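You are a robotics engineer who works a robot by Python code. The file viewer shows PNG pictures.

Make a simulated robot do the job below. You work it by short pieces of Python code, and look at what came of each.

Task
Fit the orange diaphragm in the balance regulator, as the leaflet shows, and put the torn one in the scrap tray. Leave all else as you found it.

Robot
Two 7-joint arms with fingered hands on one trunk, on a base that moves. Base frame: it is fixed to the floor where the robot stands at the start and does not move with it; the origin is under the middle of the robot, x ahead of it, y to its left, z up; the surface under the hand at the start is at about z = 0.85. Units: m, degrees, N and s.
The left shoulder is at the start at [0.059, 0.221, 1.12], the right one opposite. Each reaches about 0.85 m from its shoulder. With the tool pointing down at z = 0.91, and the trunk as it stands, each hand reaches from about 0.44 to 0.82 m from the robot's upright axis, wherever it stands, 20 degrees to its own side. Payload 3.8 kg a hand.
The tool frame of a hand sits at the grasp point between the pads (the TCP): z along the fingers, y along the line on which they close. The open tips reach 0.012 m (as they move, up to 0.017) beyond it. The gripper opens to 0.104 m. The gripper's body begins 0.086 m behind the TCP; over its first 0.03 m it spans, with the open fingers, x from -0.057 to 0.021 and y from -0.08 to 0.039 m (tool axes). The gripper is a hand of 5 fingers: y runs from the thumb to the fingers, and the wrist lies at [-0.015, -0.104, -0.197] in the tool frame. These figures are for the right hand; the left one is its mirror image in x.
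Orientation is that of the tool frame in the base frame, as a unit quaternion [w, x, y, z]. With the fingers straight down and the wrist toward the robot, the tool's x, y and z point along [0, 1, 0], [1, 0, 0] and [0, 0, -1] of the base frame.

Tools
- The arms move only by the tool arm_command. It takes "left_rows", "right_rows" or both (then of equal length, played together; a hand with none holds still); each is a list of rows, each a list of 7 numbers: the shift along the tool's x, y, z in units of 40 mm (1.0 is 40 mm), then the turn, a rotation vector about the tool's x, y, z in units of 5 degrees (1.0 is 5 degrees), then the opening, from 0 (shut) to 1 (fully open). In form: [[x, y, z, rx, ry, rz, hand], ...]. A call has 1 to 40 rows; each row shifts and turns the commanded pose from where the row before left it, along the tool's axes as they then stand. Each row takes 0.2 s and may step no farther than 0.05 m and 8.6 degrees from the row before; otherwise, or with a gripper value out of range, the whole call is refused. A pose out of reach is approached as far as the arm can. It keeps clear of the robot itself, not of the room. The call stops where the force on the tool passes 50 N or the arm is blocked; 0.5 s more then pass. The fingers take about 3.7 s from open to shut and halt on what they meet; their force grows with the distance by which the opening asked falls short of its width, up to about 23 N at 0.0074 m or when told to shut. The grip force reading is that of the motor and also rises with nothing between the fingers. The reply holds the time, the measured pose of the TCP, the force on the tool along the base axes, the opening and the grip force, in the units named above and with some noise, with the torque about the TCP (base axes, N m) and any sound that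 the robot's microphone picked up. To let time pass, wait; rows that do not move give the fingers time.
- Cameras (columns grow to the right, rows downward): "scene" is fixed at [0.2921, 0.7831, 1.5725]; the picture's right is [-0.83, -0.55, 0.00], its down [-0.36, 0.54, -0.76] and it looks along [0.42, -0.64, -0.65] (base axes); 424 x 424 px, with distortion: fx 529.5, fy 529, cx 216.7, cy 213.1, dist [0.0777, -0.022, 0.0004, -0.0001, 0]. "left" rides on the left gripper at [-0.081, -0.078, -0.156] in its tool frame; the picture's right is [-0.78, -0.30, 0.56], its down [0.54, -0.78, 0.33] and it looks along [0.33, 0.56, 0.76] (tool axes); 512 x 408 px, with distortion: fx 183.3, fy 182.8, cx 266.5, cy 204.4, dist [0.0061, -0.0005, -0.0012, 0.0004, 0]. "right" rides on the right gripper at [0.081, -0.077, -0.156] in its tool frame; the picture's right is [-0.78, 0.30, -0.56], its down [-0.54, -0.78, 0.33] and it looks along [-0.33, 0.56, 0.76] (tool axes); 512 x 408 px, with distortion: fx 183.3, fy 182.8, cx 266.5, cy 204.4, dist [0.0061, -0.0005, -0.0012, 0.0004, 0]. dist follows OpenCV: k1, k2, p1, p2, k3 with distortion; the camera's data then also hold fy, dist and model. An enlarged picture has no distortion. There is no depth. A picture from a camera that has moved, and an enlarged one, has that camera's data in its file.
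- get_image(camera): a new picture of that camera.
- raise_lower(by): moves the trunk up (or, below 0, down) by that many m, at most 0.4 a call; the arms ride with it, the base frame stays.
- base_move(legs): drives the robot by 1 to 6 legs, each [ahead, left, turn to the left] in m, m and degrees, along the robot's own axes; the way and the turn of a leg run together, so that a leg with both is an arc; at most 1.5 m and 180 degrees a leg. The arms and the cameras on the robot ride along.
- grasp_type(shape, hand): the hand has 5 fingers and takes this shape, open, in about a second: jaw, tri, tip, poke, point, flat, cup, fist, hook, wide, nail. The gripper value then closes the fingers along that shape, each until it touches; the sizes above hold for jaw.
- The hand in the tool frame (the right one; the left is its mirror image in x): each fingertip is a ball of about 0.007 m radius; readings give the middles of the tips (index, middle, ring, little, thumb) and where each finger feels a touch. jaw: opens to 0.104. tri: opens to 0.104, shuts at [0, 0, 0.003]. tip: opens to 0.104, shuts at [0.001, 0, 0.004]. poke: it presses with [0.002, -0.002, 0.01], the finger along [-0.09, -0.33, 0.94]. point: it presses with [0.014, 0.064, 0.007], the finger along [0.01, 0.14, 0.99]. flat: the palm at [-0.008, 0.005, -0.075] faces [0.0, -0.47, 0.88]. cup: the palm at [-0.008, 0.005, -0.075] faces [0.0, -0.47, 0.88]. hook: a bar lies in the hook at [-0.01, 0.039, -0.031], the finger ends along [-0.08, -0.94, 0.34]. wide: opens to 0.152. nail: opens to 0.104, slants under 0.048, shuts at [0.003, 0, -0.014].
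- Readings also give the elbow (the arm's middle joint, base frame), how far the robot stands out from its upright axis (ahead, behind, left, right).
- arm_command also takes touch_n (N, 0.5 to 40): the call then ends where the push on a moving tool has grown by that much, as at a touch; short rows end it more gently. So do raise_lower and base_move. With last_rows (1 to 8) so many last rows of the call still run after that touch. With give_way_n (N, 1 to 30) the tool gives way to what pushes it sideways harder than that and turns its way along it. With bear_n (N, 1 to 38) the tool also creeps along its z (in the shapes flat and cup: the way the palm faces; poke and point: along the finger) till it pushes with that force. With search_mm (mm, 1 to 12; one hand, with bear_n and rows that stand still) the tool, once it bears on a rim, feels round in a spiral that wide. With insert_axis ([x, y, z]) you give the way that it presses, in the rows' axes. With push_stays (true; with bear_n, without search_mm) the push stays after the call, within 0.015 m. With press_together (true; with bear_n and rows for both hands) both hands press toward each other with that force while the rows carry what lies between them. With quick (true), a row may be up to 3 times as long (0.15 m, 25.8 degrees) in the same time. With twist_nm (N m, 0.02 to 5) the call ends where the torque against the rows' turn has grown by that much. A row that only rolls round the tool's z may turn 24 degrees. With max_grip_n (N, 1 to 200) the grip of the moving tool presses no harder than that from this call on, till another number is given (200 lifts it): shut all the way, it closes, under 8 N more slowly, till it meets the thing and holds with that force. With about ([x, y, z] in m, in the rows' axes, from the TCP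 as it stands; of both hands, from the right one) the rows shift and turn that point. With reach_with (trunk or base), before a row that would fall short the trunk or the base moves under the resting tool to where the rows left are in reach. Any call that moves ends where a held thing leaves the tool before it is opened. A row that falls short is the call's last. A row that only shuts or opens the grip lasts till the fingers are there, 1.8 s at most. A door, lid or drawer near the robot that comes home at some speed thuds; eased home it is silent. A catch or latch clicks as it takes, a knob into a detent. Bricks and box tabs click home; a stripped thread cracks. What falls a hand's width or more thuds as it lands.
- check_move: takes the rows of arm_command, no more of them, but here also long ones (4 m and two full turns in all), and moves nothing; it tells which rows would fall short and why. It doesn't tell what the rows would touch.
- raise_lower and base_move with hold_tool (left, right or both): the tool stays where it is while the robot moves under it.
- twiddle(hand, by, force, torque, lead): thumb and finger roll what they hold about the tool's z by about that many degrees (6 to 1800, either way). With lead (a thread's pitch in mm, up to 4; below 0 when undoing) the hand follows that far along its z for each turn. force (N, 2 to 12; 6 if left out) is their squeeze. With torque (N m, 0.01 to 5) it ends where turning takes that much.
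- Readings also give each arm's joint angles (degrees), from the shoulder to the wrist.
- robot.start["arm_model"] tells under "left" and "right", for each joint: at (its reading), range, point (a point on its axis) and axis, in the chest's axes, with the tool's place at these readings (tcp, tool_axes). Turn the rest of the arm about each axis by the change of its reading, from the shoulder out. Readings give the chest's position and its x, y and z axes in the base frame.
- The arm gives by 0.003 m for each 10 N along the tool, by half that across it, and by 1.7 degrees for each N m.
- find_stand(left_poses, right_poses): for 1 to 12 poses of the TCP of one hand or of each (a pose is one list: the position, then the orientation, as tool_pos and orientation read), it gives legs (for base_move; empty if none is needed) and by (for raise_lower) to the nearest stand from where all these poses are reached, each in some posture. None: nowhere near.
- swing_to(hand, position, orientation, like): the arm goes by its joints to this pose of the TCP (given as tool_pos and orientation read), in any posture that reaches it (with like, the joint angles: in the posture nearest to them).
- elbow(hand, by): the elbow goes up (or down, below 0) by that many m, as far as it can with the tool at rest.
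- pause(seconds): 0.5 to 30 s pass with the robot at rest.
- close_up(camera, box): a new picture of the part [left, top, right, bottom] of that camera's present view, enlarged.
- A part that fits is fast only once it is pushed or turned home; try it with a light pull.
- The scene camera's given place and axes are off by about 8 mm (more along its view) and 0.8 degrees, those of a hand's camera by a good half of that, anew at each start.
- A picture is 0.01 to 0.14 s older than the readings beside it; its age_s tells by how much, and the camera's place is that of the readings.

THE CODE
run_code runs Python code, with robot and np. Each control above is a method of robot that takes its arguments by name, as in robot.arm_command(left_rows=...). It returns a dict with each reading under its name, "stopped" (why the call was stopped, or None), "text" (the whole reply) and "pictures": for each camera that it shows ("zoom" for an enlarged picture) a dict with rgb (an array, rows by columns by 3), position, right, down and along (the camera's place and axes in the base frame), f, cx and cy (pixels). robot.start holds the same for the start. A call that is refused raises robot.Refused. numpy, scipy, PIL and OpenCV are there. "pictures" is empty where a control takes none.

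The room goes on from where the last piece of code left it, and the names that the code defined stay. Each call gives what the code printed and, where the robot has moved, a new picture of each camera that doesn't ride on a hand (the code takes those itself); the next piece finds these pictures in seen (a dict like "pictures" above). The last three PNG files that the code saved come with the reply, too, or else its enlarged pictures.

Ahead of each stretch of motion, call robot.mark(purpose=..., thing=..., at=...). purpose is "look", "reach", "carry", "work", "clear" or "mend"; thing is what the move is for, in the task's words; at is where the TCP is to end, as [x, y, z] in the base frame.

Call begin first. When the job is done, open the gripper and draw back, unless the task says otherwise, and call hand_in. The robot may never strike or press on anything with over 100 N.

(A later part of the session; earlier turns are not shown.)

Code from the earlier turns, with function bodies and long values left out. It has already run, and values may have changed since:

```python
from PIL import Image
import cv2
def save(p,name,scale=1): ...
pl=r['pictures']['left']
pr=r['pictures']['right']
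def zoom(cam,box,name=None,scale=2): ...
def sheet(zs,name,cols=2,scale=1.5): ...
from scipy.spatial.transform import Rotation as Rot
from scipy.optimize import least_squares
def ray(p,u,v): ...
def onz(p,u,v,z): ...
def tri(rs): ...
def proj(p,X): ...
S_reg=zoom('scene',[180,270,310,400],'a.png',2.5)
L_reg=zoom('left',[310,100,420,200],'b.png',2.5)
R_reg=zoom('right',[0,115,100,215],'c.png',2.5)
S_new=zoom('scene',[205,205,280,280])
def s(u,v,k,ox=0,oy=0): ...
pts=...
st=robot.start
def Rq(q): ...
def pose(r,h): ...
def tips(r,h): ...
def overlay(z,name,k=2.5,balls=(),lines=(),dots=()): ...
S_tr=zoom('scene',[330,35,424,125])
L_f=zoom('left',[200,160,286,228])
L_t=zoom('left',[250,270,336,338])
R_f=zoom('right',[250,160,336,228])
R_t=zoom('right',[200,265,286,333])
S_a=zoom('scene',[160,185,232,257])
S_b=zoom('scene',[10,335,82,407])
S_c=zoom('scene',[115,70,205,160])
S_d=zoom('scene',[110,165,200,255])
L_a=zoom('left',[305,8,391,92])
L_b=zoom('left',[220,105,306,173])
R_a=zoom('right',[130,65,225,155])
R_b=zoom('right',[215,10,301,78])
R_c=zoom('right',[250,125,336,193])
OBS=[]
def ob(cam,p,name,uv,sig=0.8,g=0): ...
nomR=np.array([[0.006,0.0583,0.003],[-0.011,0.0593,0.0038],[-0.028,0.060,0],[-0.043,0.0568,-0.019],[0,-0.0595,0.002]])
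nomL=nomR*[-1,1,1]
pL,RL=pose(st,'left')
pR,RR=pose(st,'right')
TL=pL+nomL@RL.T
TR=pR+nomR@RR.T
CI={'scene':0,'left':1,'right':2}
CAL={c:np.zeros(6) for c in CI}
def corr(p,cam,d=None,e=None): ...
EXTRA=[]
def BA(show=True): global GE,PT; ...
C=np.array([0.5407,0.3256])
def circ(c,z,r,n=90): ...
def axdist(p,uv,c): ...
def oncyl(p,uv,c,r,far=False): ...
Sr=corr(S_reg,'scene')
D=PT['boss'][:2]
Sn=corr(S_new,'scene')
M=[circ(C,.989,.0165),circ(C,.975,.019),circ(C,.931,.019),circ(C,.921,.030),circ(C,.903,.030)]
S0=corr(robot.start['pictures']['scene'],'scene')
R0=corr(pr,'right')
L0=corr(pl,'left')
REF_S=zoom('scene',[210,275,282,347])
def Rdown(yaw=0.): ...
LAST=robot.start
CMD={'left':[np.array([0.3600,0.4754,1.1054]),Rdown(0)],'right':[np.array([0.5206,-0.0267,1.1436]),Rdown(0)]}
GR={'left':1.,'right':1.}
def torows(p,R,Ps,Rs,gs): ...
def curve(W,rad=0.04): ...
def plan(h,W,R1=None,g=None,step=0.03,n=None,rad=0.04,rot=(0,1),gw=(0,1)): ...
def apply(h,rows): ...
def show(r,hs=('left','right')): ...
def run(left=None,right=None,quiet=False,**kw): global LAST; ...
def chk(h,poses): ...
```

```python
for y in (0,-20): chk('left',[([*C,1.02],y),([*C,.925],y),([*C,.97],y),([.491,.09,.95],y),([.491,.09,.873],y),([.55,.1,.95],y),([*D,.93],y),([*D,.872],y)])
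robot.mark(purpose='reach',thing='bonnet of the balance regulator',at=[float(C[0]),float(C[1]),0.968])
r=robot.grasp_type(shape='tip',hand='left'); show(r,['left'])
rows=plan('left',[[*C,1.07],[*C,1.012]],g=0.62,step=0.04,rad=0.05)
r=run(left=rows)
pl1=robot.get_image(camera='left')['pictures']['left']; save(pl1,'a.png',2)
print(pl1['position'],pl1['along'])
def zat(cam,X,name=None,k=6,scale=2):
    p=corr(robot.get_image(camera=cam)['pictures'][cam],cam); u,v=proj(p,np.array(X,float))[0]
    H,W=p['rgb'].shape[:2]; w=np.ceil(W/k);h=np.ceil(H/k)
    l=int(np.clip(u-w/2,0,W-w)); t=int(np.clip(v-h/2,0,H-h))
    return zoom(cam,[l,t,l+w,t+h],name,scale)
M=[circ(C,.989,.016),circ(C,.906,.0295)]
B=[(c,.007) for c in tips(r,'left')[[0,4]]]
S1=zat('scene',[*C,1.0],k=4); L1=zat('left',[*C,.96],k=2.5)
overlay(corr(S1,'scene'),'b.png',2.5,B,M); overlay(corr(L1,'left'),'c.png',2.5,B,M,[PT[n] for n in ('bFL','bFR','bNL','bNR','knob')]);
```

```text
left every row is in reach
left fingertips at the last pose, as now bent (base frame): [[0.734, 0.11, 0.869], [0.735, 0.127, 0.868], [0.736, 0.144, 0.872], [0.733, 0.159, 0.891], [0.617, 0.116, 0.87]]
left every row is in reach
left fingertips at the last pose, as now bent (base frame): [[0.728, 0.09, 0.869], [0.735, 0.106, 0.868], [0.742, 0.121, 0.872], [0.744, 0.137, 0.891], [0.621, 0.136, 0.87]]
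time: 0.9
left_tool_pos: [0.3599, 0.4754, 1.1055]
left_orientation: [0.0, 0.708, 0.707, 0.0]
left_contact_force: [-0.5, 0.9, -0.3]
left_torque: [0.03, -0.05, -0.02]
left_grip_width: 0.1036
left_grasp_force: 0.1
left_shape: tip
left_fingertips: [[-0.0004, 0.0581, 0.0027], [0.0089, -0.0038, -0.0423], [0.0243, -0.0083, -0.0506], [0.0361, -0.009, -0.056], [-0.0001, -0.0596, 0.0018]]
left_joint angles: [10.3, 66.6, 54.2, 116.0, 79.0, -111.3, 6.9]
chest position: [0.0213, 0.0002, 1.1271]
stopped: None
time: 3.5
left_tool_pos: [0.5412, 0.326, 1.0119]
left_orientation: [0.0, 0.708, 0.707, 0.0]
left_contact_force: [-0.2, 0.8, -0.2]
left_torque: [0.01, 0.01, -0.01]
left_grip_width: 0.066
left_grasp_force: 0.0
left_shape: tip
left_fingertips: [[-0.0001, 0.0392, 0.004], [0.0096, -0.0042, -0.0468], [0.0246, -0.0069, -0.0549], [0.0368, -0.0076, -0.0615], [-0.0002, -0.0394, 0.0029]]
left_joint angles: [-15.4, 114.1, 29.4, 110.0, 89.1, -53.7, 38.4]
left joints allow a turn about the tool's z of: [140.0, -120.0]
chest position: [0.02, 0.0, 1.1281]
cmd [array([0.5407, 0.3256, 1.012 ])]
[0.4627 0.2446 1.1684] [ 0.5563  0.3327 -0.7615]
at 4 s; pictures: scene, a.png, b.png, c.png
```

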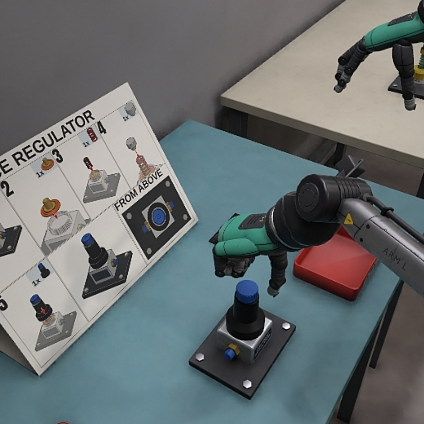

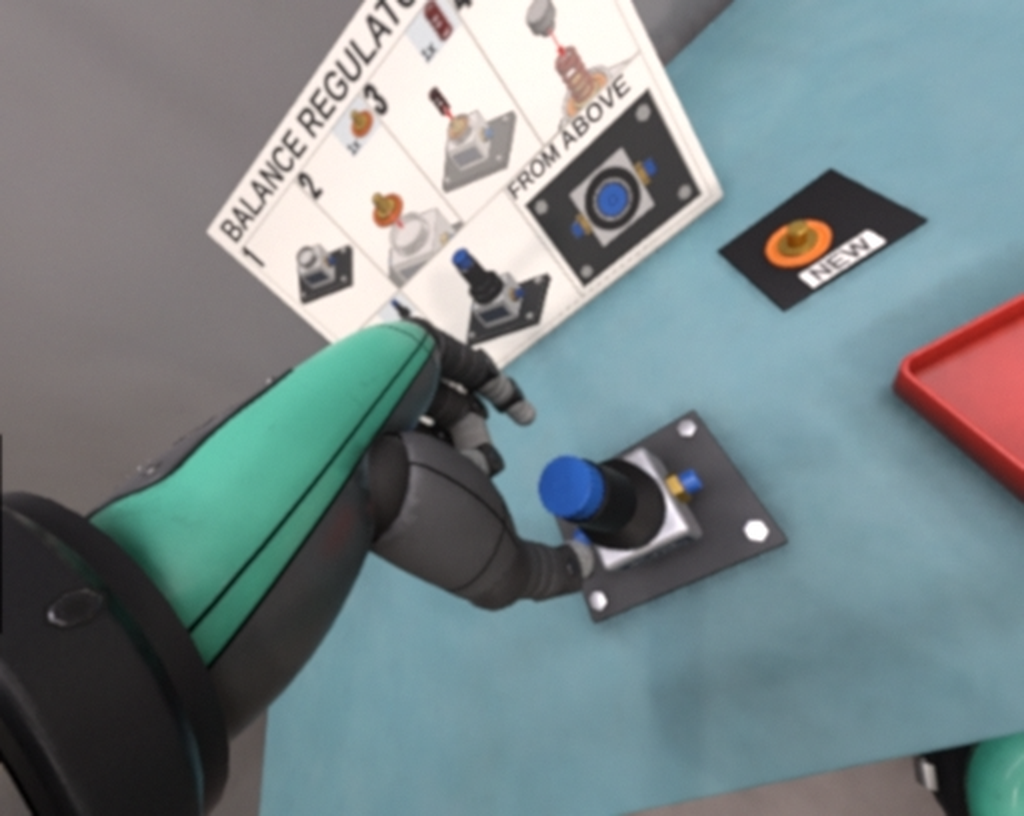

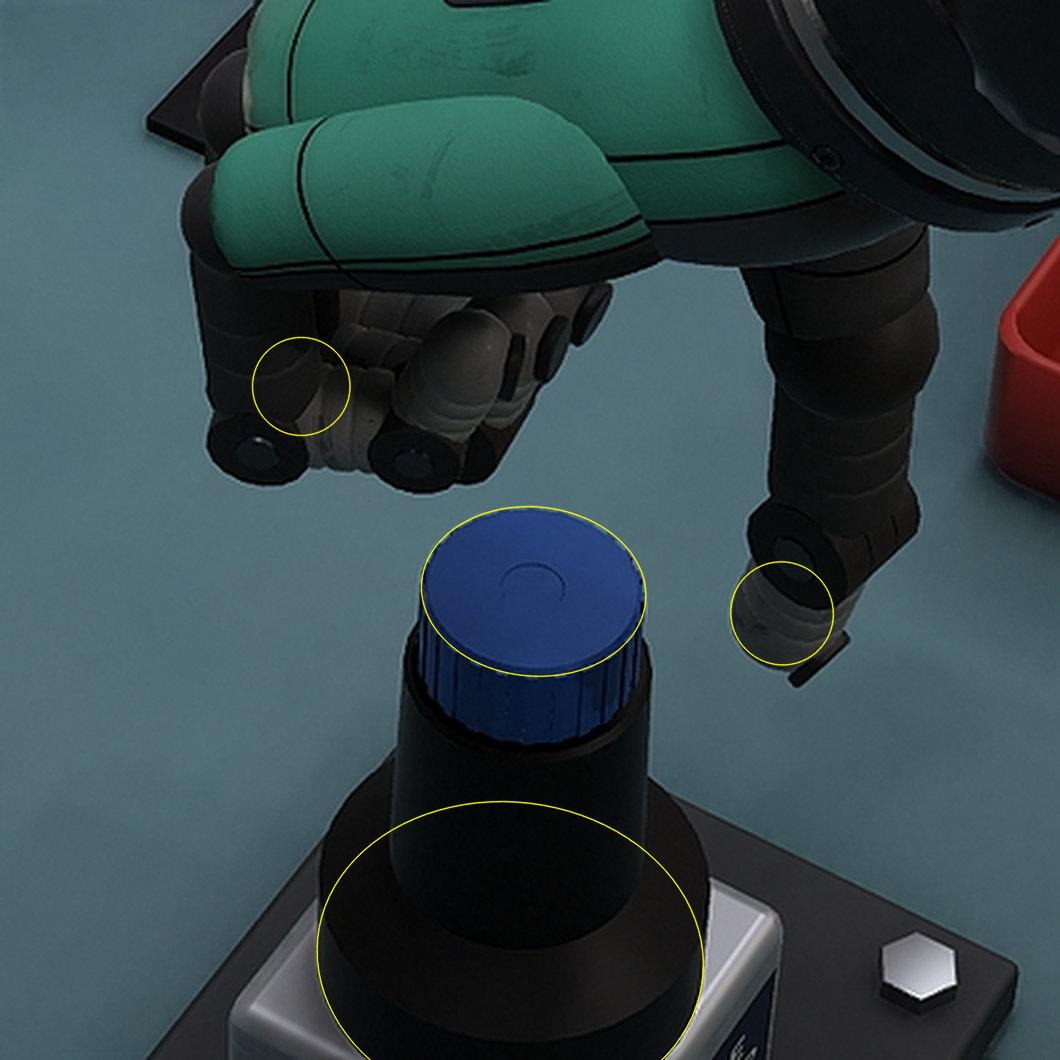

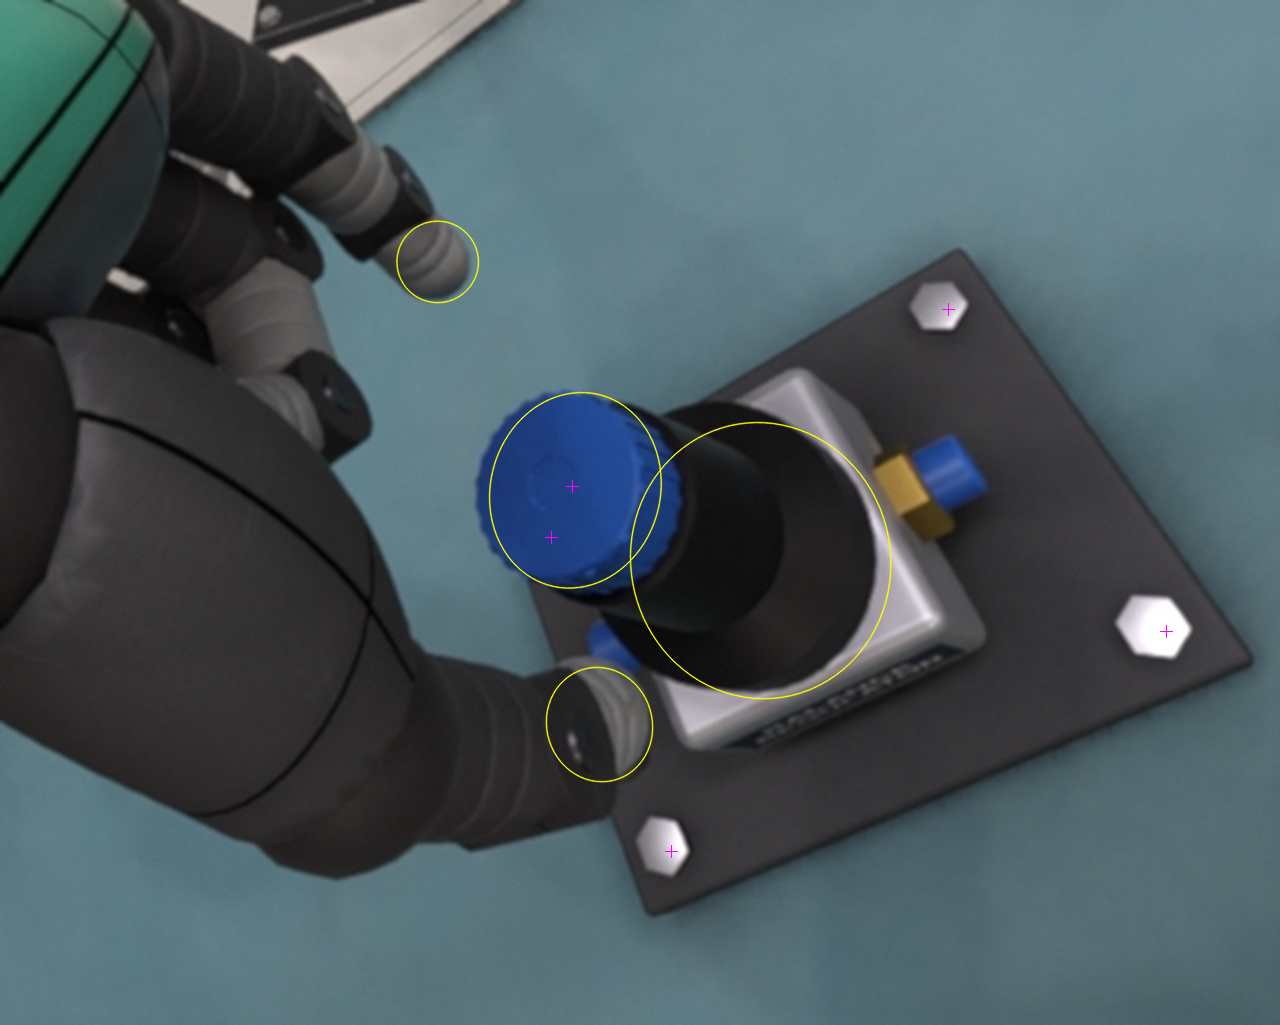

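```python
L1a=zat('left',PT['boss']-[0,0.01,.02],k=4); L1b=zat('left',PT['f5'],k=3.5); L1c=zat('left',[*C,1.0],k=3.5); L1d=zat('left',[.54,.29,.87],k=3.5)
sheet([L1a,L1b,L1c,L1d],'a.png')
S1b=zoom('scene',[185,290,305,410],'b.png',2.5)
p,R=pose(r,'left')
def ontool(pic,uv,x,p,R):
    o,d=ray(pic,*uv); o=R.T@(o-p); d=R.T@d; return o+d*(x-o[0])/d[0]
print(ontool(corr(L1,'left'),s(337,385,2.5),.003,p,R),ontool(corr(L1,'left'),s(287,232,2.5),.002,p,R))
R1v=robot.get_image(camera='right')['pictures']['right']; print(R1v['position'],R1v['along']); st1=r
```

```text
[ 0.003   0.0054 -0.0317] [ 0.002   0.0294 -0.0353]
[0.4424 0.0532 1.2988] [ 0.5543 -0.3344 -0.7621]
at 4 s; pictures: a.png, b.png
```

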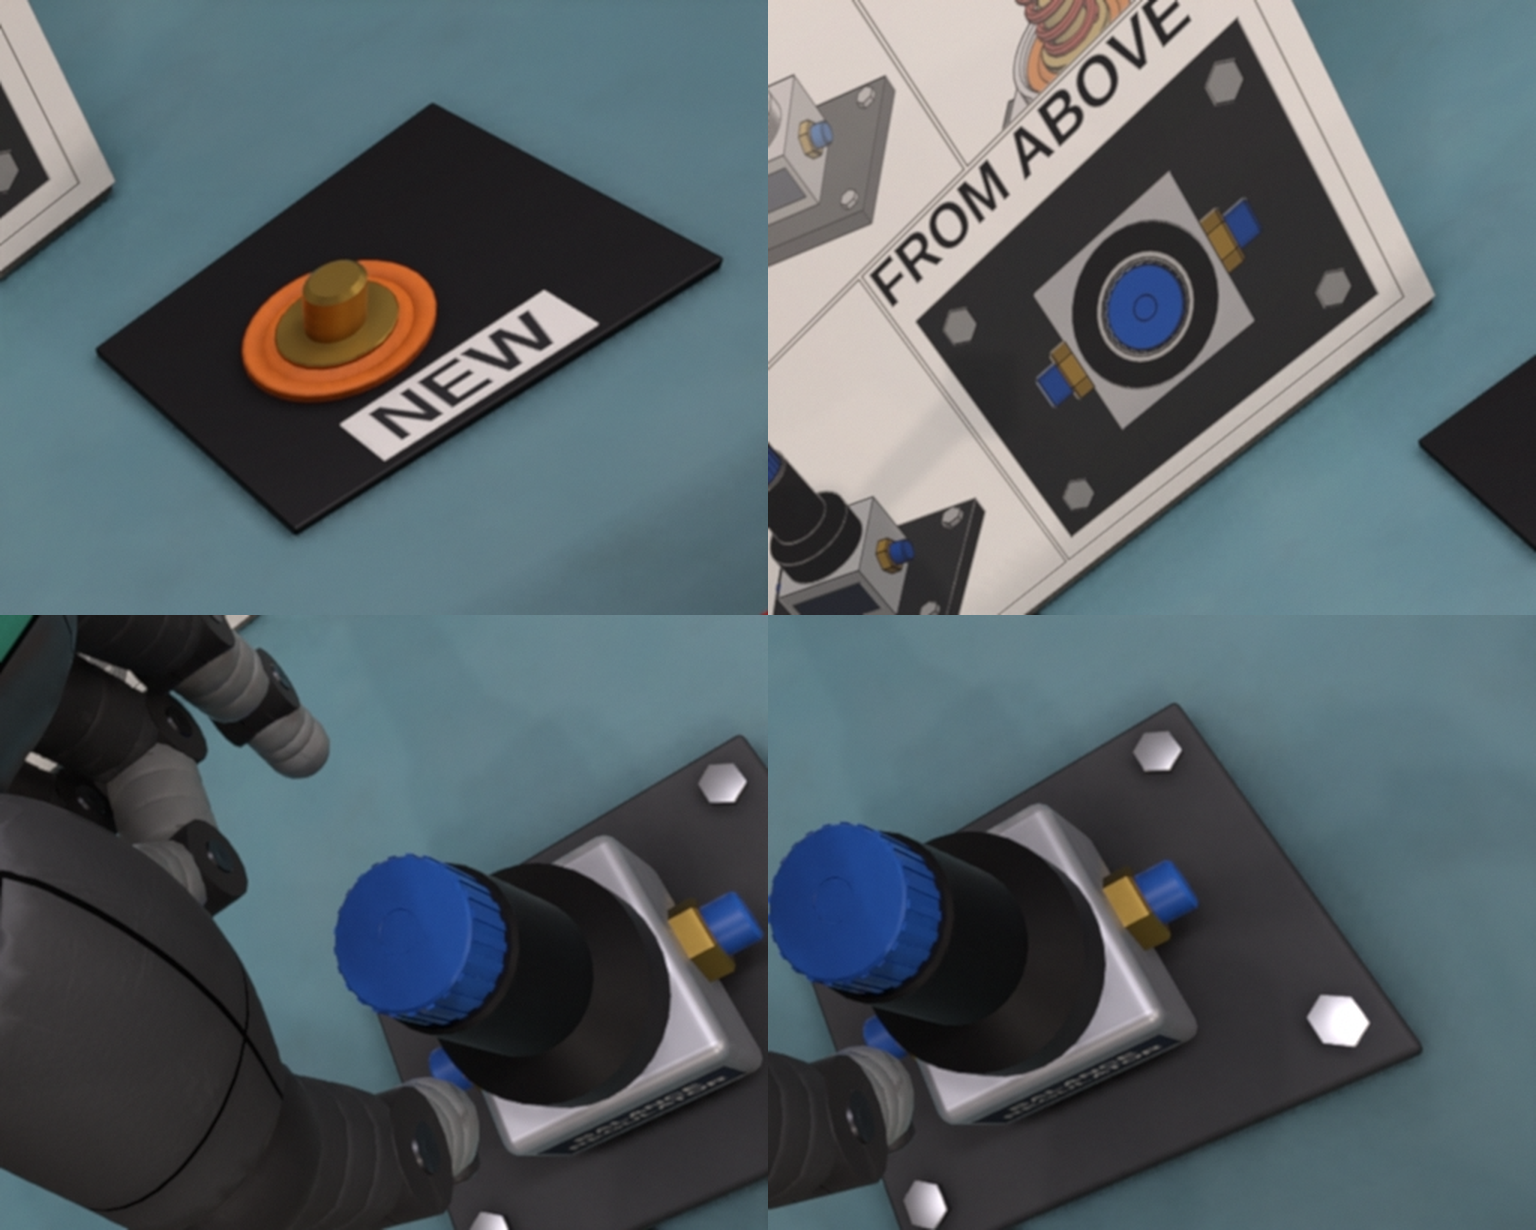

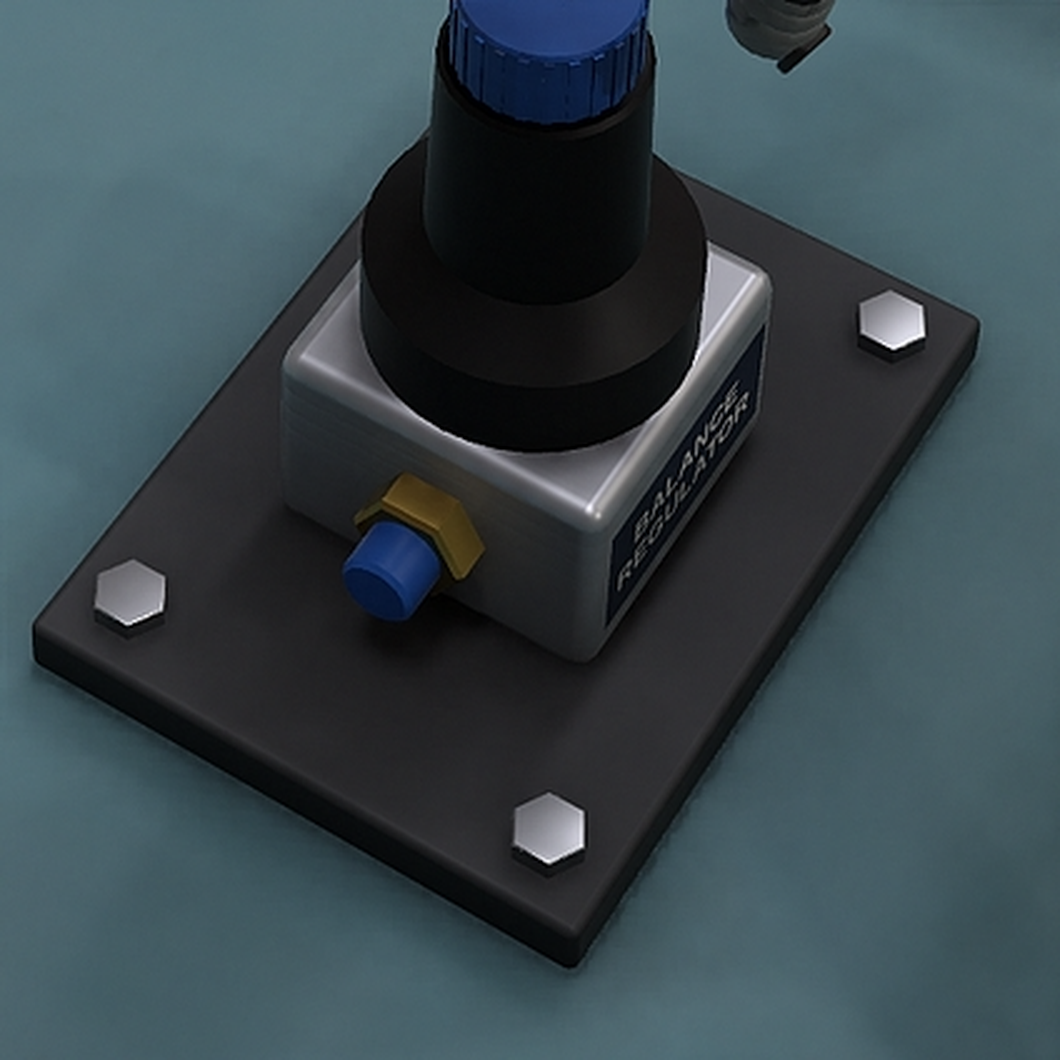

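```python
for n,uv in (('boss',(334,279)),('m1',(432,102)),('m2',(722,259)),('m3',(296,528)),('m4',(96,351)),('lBR',(79,183))): ob('left',L1a,n,s(*uv,1.5),1.0,1)
for n,uv in (('f1',(960,326)),('f2',(1224,80)),('f3',(1333,288)),('f4',(1078,494)),('f5',(1145,307)),('lBR',(1403,297))): ob('left',L1b,n,s(*uv,1.5,768),.8,1)
ob('left',L1c,'knob',s(398,930,1.5,0,615),.8,1)
for n,uv in (('bFR',(1157,751)),('bNR',(1338,1020)),('bNL',(925,1204))): ob('left',L1d,n,s(*uv,1.5,768,615),.6,1)
for n,uv in (('bFL',(130,593)),('bNL',(548,829)),('bNR',(892,320))): ob('scene',S1b,n,s(*uv,2.5),.6)
ob('scene',S1,'knob',s(533,589,2.5))
T1=tips(st1,'left')
ob('left',L1c,T1[0],s(298,747,1.5,0,615),2.5,1); ob('scene',S1,T1[4],s(783,619,2.5),2)
BA()
```

```text
res left 0 knob [-2.1228 -0.0579]
  res left 0 [0.4169 0.5183 1.1244] [6.7101 4.4595]
  res left 0 [0.3005 0.4755 1.1034] [-9.3155 -5.492 ]
cost 35.946058336846995 123
scene [ 0.0019 -0.0007  0.0148 -0.0037 -0.0024 -0.004 ] [0.0014 0.0013 0.0011 0.0016 0.0017 0.0015]
left [-0.0034  0.0038  0.0174  0.0031 -0.0033 -0.007 ] [0.0005 0.0005 0.0006 0.0017 0.0018 0.0013]
right [0.0007 0.0029 0.0038 0.0084 0.0019 0.0057] [0.0007 0.0007 0.0008 0.0022 0.0023 0.0015]
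bFL [0.5827 0.3891 0.8657] [0.0007 0.0005 0.0008]
bFR [0.5845 0.2649 0.8657] [0.0006 0.0004 0.0008]
bNL [0.4985 0.3878 0.8656] [0.0006 0.0005 0.0007]
bNR [0.5003 0.2636 0.8657] [0.0005 0.0004 0.0007]
boss [0.6778 0.1174 0.8761] [0.0008 0.0006 0.0009]
knob [0.5411 0.3262 0.9907] [0.0005 0.0004 0.0006]
lBL [0.772  0.5331 0.8622] [0.0011 0.0007 0.001 ]
lBR [0.7771 0.1305 0.8622] [0.0009 0.0006 0.001 ]
lTR [0.9081 0.1319 1.0903] [0.001  0.0006 0.0008]
m1 [0.7252 0.059  0.8542] [0.0009 0.0007 0.0009]
m2 [0.6361 0.0579 0.8541] [0.0007 0.0006 0.0009]
m3 [0.6346 0.157  0.8541] [0.0007 0.0005 0.0009]
m4 [0.7237 0.1586 0.8541] [0.0009 0.0005 0.0009]
tFR [ 1.0272 -0.1955  0.8512] [0.002  0.0017 0.0014]
('left', 0) [ 0.0003  0.0003  0.0002  0.     -0.001   0.0005]
('left', 1) [-0.0003 -0.0003 -0.0002 -0.      0.0009 -0.0005]
('right', 0) [-0.     -0.     -0.      0.0001 -0.0001 -0.    ]
at 4 s; pictures: none, as the robot has not moved
```

```python
C=np.array([0.5413,0.3262]); D=PT['boss'][:2].copy()
r=run(left=plan('left',[[*C,0.971]],g=0.47,step=0.015))
robot.mark(purpose='work',thing='unscrew the bonnet of the balance regulator',at=[float(C[0]),float(C[1]),0.975])
r=robot.twiddle(hand='left',by=-180,force=8,lead=-2); LAST=r; print(r['stopped']); show(r,['left'])
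def look(X,name='a.png',ks=4,kl=3.5,lines=(),dots=()):
    global ZS,ZL
    ZS=corr(zat('scene',X,k=ks),'scene'); ZL=corr(zat('left',X,k=kl),'left')
    a=overlay(ZS,None,1.9,lines=lines,dots=dots)['rgb']; b=overlay(ZL,None,1.9,lines=lines,dots=dots)['rgb']
    S=np.zeros((max(a.shape[0],b.shape[0]),a.shape[1]+b.shape[1],3),np.uint8); S[:a.shape[0],:a.shape[1]]=a; S[:b.shape[0],a.shape[1]:]=b
    Image.fromarray(S).save(name)
look([*C,.94],ks=3,kl=3,dots=[PT[n] for n in ('bFL','bFR','bNL','bNR','knob')])
```

```text
stopped: None
time: 4.8
left_tool_pos: [0.5404, 0.3248, 0.9711]
left_orientation: [0.0, 0.708, 0.707, -0.001]
left_contact_force: [-0.6, -0.2, -0.3]
left_torque: [-0.05, 0.0, -0.01]
left_grip_width: 0.0468
left_grasp_force: 0.0
left_shape: tip
left_fingertips: [[-0.0006, 0.0312, 0.0045], [0.0096, -0.0042, -0.0468], [0.0246, -0.0069, -0.0549], [0.0364, -0.0089, -0.0625], [-0.0004, -0.0313, 0.003]]
left_joint angles: [-19.0, 113.7, 26.9, 111.4, 83.8, -48.8, 42.0]
left joints allow a turn about the tool's z of: [150.0, -130.0]
chest position: [0.02, 0.0001, 1.1281]
cmd [array([0.5413, 0.3262, 0.971 ])]
None
time: 32.7
left_tool_pos: [0.5385, 0.3199, 0.972]
left_orientation: [0.0, 0.708, 0.706, 0.002]
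left_contact_force: [0.3, 0.7, 0.3]
left_mean force: [-0.16, -0.72, -0.14]
left_torque: [0.01, 0.02, 0.02]
left_grip_width: 0.0429
left_grasp_force: 0.2
left_shape: tip
left_fingertips: [[-0.0014, 0.0278, 0.0031], [0.0087, -0.0037, -0.0484], [0.0252, -0.0076, -0.0582], [0.0369, -0.0079, -0.063], [0.0008, -0.0285, 0.0032]]
left_joint angles: [-23.3, 110.6, 33.4, 112.8, 80.6, -52.2, 42.9]
chest position: [0.0199, 0.0001, 1.1282]
fingers rolled: -180.0
strokes: 4
at 33 s; pictures: scene, a.png
```

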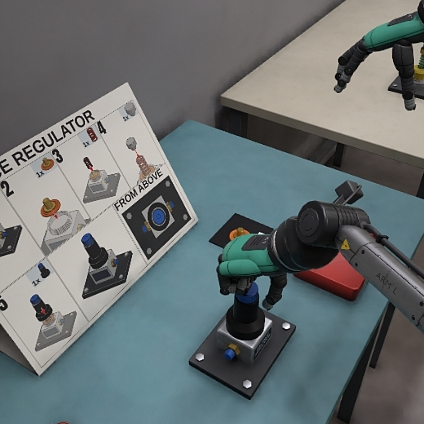

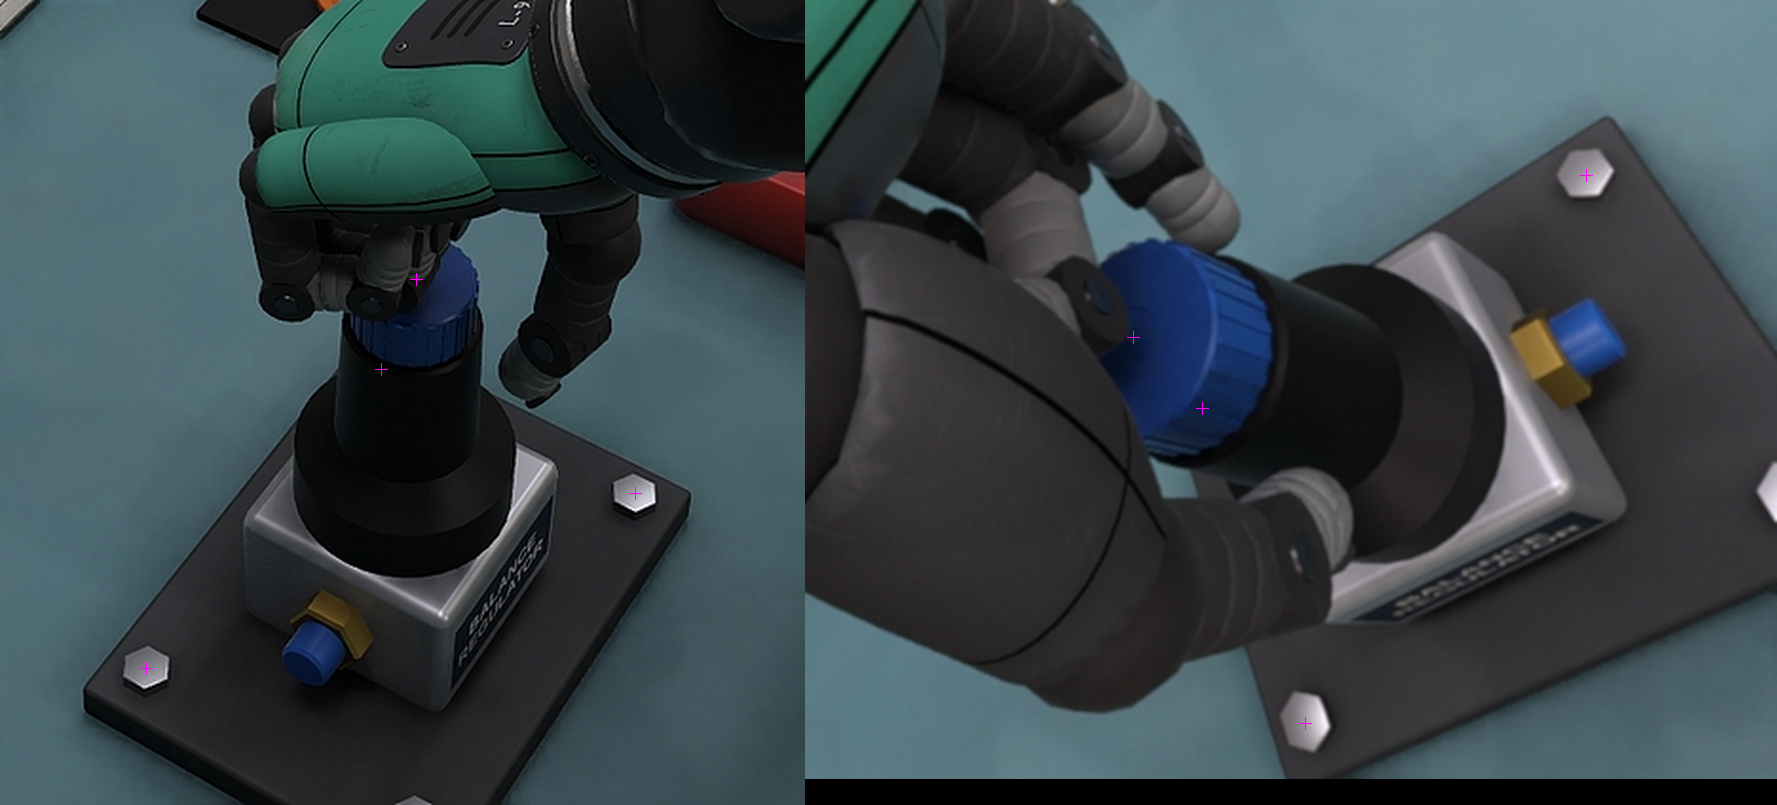

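```python
print(r['text'])
def skirt(pic,rad=.0293,ang=np.arange(75,165,5),z0=.895,z1=.93,c=None):
    # height of the skirt's lower edge as seen by the scene camera
    c=C if c is None else c
    g=cv2.GaussianBlur(pic['rgb'].astype(np.float32).mean(2),(0,0),.8); out=[]
    zs=np.arange(z0,z1,.00005)
    for a in np.radians(ang):
        X=np.stack([np.full(len(zs),c[0]+rad*np.cos(a)),np.full(len(zs),c[1]+rad*np.sin(a)),zs],1); uv=proj(pic,X).astype(np.float32)
        from scipy.ndimage import map_coordinates,gaussian_filter1d
        v=map_coordinates(g,[uv[:,1],uv[:,0]],order=1,mode='nearest'); d=gaussian_filter1d(np.log(v+15),4,order=1); out.append(zs[np.argmin(d)])
    return np.array(out)
now=zoom('scene',[210,275,282,347])
a=skirt(corr(REF_S,'scene')); b=skirt(corr(now,'scene')); print(a,b,np.median(b-a))
sheet([REF_S,now],'a.png',scale=2)
```

```text
time: 32.7
left_tool_pos: [0.5385, 0.3199, 0.972]
left_orientation: [0.0, 0.708, 0.706, 0.002]
left_contact_force: [0.3, 0.7, 0.3]
left_mean force: [-0.16, -0.72, -0.14]
left_torque: [0.01, 0.02, 0.02]
left_grip_width: 0.0429
left_grasp_force: 0.2
left_shape: tip
left_fingertips: [[-0.0014, 0.0278, 0.0031], [0.0087, -0.0037, -0.0484], [0.0252, -0.0076, -0.0582], [0.0369, -0.0079, -0.063], [0.0008, -0.0285, 0.0032]]
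left_joint angles: [-23.3, 110.6, 33.4, 112.8, 80.6, -52.2, 42.9]
left_elbow: [0.1455, 0.4887, 1.2075]
right_tool_pos: [0.5205, -0.0268, 1.1436]
right_orientation: [-0.001, 0.708, 0.707, -0.001]
right_contact_force: [-0.5, -0.2, 0.6]
right_mean force: [-0.05, -0.18, 0.01]
right_torque: [0.01, -0.01, 0.01]
right_grip_width: 0.1038
right_grasp_force: 0.0
right_shape: jaw
right_fingertips: [[0.0058, 0.0577, 0.0023], [-0.0108, 0.0591, 0.0038], [-0.0286, 0.0586, 0.0001], [-0.0427, 0.0563, -0.0186], [0.0002, -0.0587, 0.0023]]
right_joint angles: [106.9, 22.9, -61.1, 97.1, -116.4, 107.7, -117.1]
right_elbow: [0.3327, -0.3121, 1.1714]
trunk travel left (down, up): [-0.201, 0.255]
robot x, y, heading: [-0.001, -0.0018, -0.1]
stands out: [0.596, 0.316, 0.565, 0.384]
chest position: [0.0199, 0.0001, 1.1282]
chest axes: [[0.9854, 0.0, -0.1704], [0.0, 1.0, -0.0001], [0.1704, 0.0001, 0.9854]]
fingers rolled: -180.0
strokes: 4
[0.9063 0.9062 0.9064 0.9063 0.9065 0.9063 0.9064 0.9062 0.9064 0.9063 0.9064 0.9062 0.9064 0.9062 0.9063 0.9062 0.9064 0.9062] [0.9063 0.9063 0.9064 0.9063 0.9065 0.9064 0.9064 0.9063 0.9064 0.9063 0.9064 0.9062 0.9064 0.9062 0.9063 0.9062 0.9062 0.9062] 0.0
at 33 s; pictures: a.png
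```

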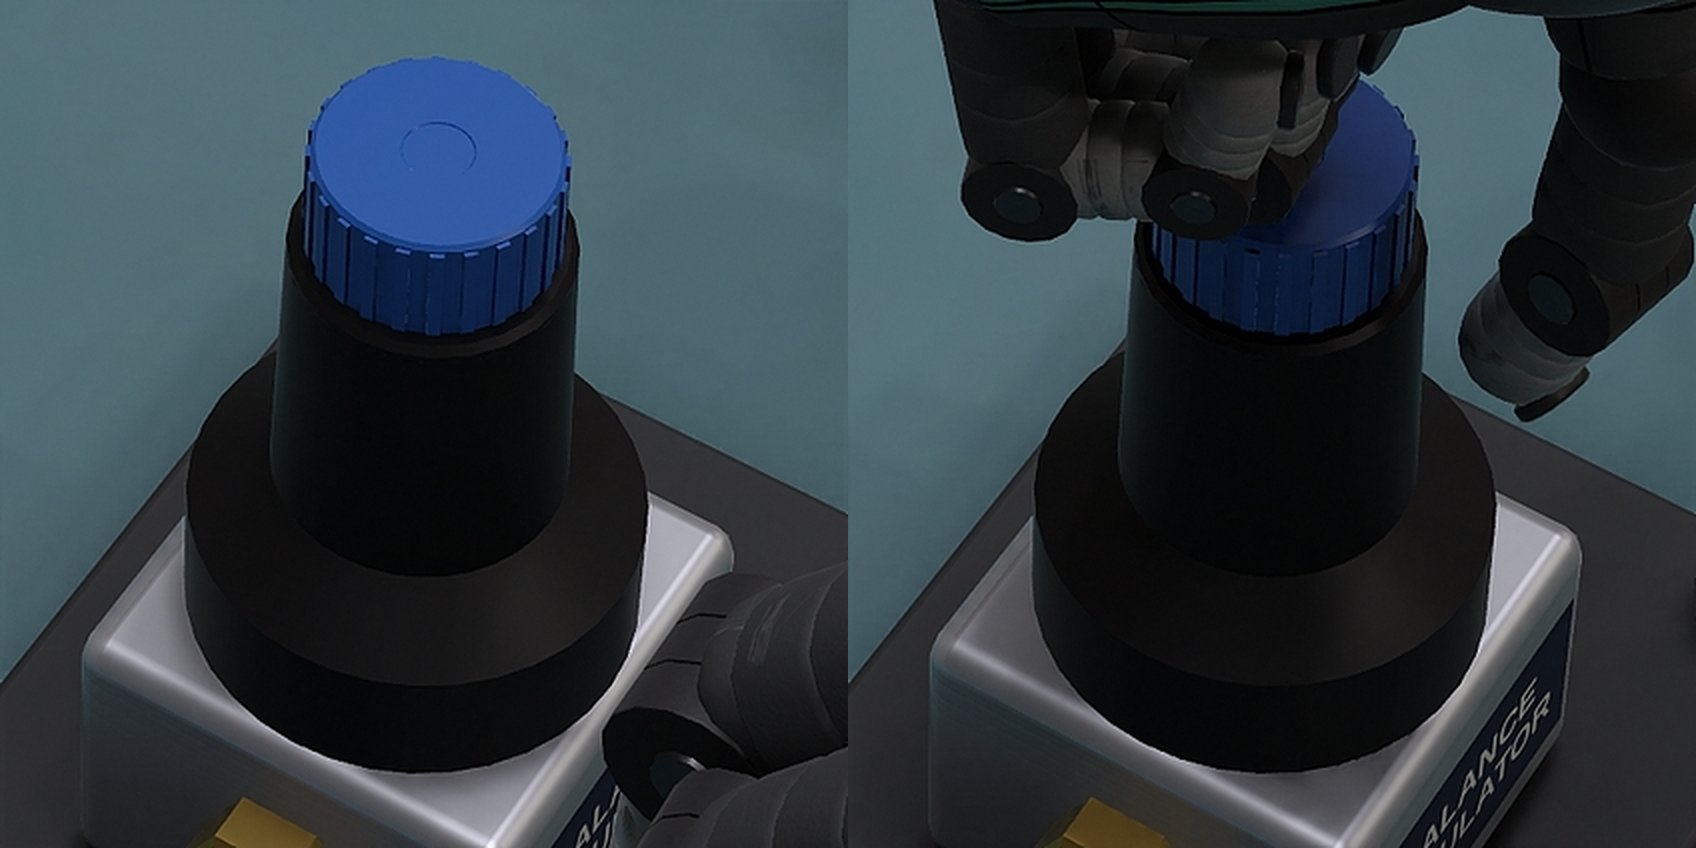

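```python
CMD['left']=[np.array(r['left_tool_pos']),Rdown(0)]; GR['left']=0.0429/.104
def roll(h,deg,dp=(0,0,0),g=None,per=20,n=None,gw=(0,1)):
    p,R=CMD[h]; g0=GR[h]; g=g0 if g is None else g
    if n is None: n=int(max(2,np.ceil(abs(deg)*1.25/per)))
    t=(np.arange(n)+.5)/n; v=np.minimum(1,np.minimum(t,1-t)/0.2+.15); u=np.cumsum(v)/v.sum()
    ug=np.clip(((np.arange(n)+1)/n-gw[0])/(gw[1]-gw[0]),0,1)
    return torows(p,R,[p+np.array(dp)*x for x in u],[R@Rot.from_euler('z',deg*x,degrees=True).as_matrix() for x in u],g0+(g-g0)*ug)
rows=roll('left',90,np.r_[C,.971]-CMD['left'][0],g=.5,per=8,gw=(0,.1))
print(robot.check_move(left_rows=rows+[[0,0,0,0,0,-6,.5]]*6)['text'])
robot.mark(purpose='work',thing='unscrew the bonnet of the balance regulator',at=[float(C[0]),float(C[1]),0.975])
r=run(left=rows)
look([*C,.95],ks=3,kl=3,dots=[PT[n] for n in ('bFL','bFR','bNL','bNR','knob')])
```

```text
every row is in reach
left fingertips at the last pose, as now bent (base frame): [[0.542, 0.354, 0.967], [0.531, 0.322, 1.019], [0.515, 0.319, 1.029], [0.503, 0.318, 1.034], [0.541, 0.297, 0.968]]
stopped: None
time: 36.1
left_tool_pos: [0.5403, 0.3245, 0.9711]
left_orientation: [0.0, 1.0, -0.002, 0.004]
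left_contact_force: [1.7, 0.0, 0.0]
left_torque: [-0.01, 0.02, -0.03]
left_grip_width: 0.0506
left_grasp_force: 0.1
left_shape: tip
left_fingertips: [[-0.0003, 0.0329, 0.0033], [0.0085, -0.0043, -0.0475], [0.0248, -0.0066, -0.056], [0.0362, -0.0085, -0.0614], [0.0005, -0.0326, 0.003]]
left_joint angles: [-52.0, 123.6, 54.3, 70.7, 145.4, -80.2, -87.0]
left joints allow a turn about the tool's z of: [60.0, -220.0]
chest position: [0.02, 0.0, 1.1282]
cmd [array([0.5413, 0.3262, 0.971 ])]
at 36 s; pictures: scene, a.png
```

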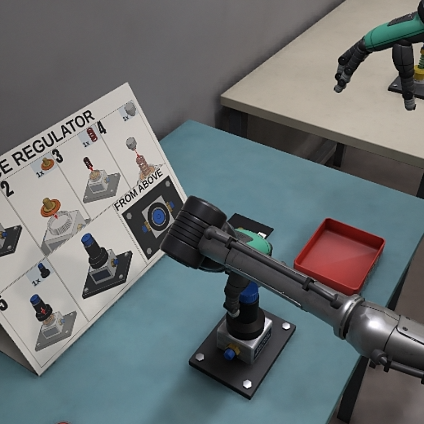

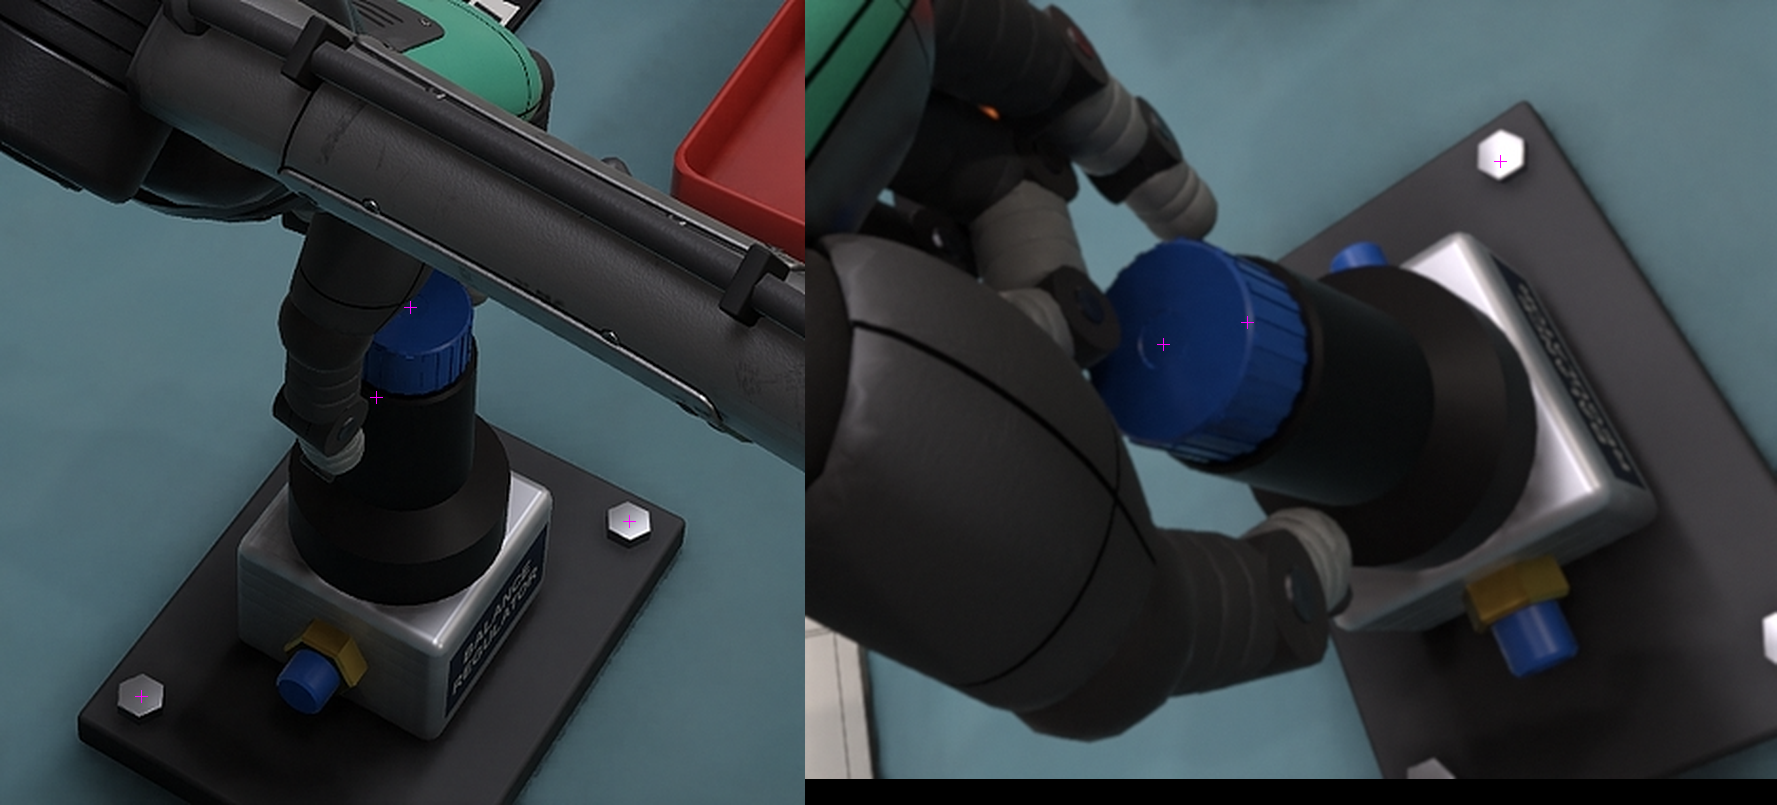

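```python
from scipy.ndimage import map_coordinates,gaussian_filter1d
st2=r
def hexpts(c,rad,a0):
    V=np.array([[np.cos(a0+k*np.pi/3),np.sin(a0+k*np.pi/3),0] for k in range(7)])
    return c+rad*np.concatenate([[V[k]*(1-t)+V[k+1]*t for t in np.linspace(.12,.88,6)] for k in range(6)])
def findbolt(z,cam,n,rad=.0070,a0=np.radians(.7),rng=16):
    q=corr(z,cam); g=np.log(cv2.GaussianBlur(z['rgb'].astype(np.float32).mean(2),(0,0),.7)+10)
    px=np.linalg.norm(PT[n]-q['position'])/q['f']
    A=proj(q,hexpts(PT[n],rad-1.3*px,a0)); B=proj(q,hexpts(PT[n],rad+1.3*px,a0))
    d=np.stack(np.meshgrid(np.arange(-rng,rng,.25),np.arange(-rng,rng,.25)),-1).reshape(-1,1,2)
    sm=lambda U: map_coordinates(g,[U[...,1],U[...,0]],order=1,mode='nearest')
    sc=(sm(A+d)-sm(B+d)).mean(1); i=np.argmax(sc)
    return proj(q,PT[n])[0]+d[i,0],sc[i],d[i,0]
zb={n:zat('left',PT[n]) for n in ('bNR','bNL','bFL','knob')}
for rad in (.0065,.007,.0075):
    for a0 in (.7,30.7): print(rad,a0,[findbolt(zb[n],'left',n,rad,np.radians(a0))[1:] for n in ('bNR','bNL','bFL')])
sheet([overlay(corr(zb[n],'left'),None,1.5,dots=[PT[n]]) for n in zb],'a.png',scale=1)
save(robot.get_image(camera='left')['pictures']['left'],'b.png',2)
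```

```text
0.0065 0.7 [(np.float32(0.61284727), array([ 1.75, -6.25])), (np.float32(0.7389599), array([ 0.5 , -9.75])), (np.float32(0.48334768), array([  2.75, -11.  ]))]
0.0065 30.7 [(np.float32(0.5149173), array([ 1.25, -7.25])), (np.float32(0.48724276), array([ 0.5 , -9.75])), (np.float32(0.38241938), array([ 1.75, -9.5 ]))]
0.007 0.7 [(np.float32(0.8608028), array([ 1.  , -7.25])), (np.float32(0.7573817), array([ 0.5, -9.5])), (np.float32(0.808207), array([ 1.25, -9.25]))]
0.007 30.7 [(np.float32(0.50581455), array([ 1.25, -7.5 ])), (np.float32(0.40921527), array([ -0.25, -10.25])), (np.float32(0.3981023), array([  2. , -10.5]))]
0.0075 0.7 [(np.float32(0.43677613), array([-1.5 , -6.75])), (np.float32(0.38609704), array([ -3. , -13.5])), (np.float32(0.43481165), array([ 1.25, -6.25]))]
0.0075 30.7 [(np.float32(0.36736318), array([ 0.25, -7.5 ])), (np.float32(0.27879804), array([ 0.75, -9.5 ])), (np.float32(0.31935233), array([ 1. , -9.5]))]
at 36 s; pictures: a.png, b.png
```

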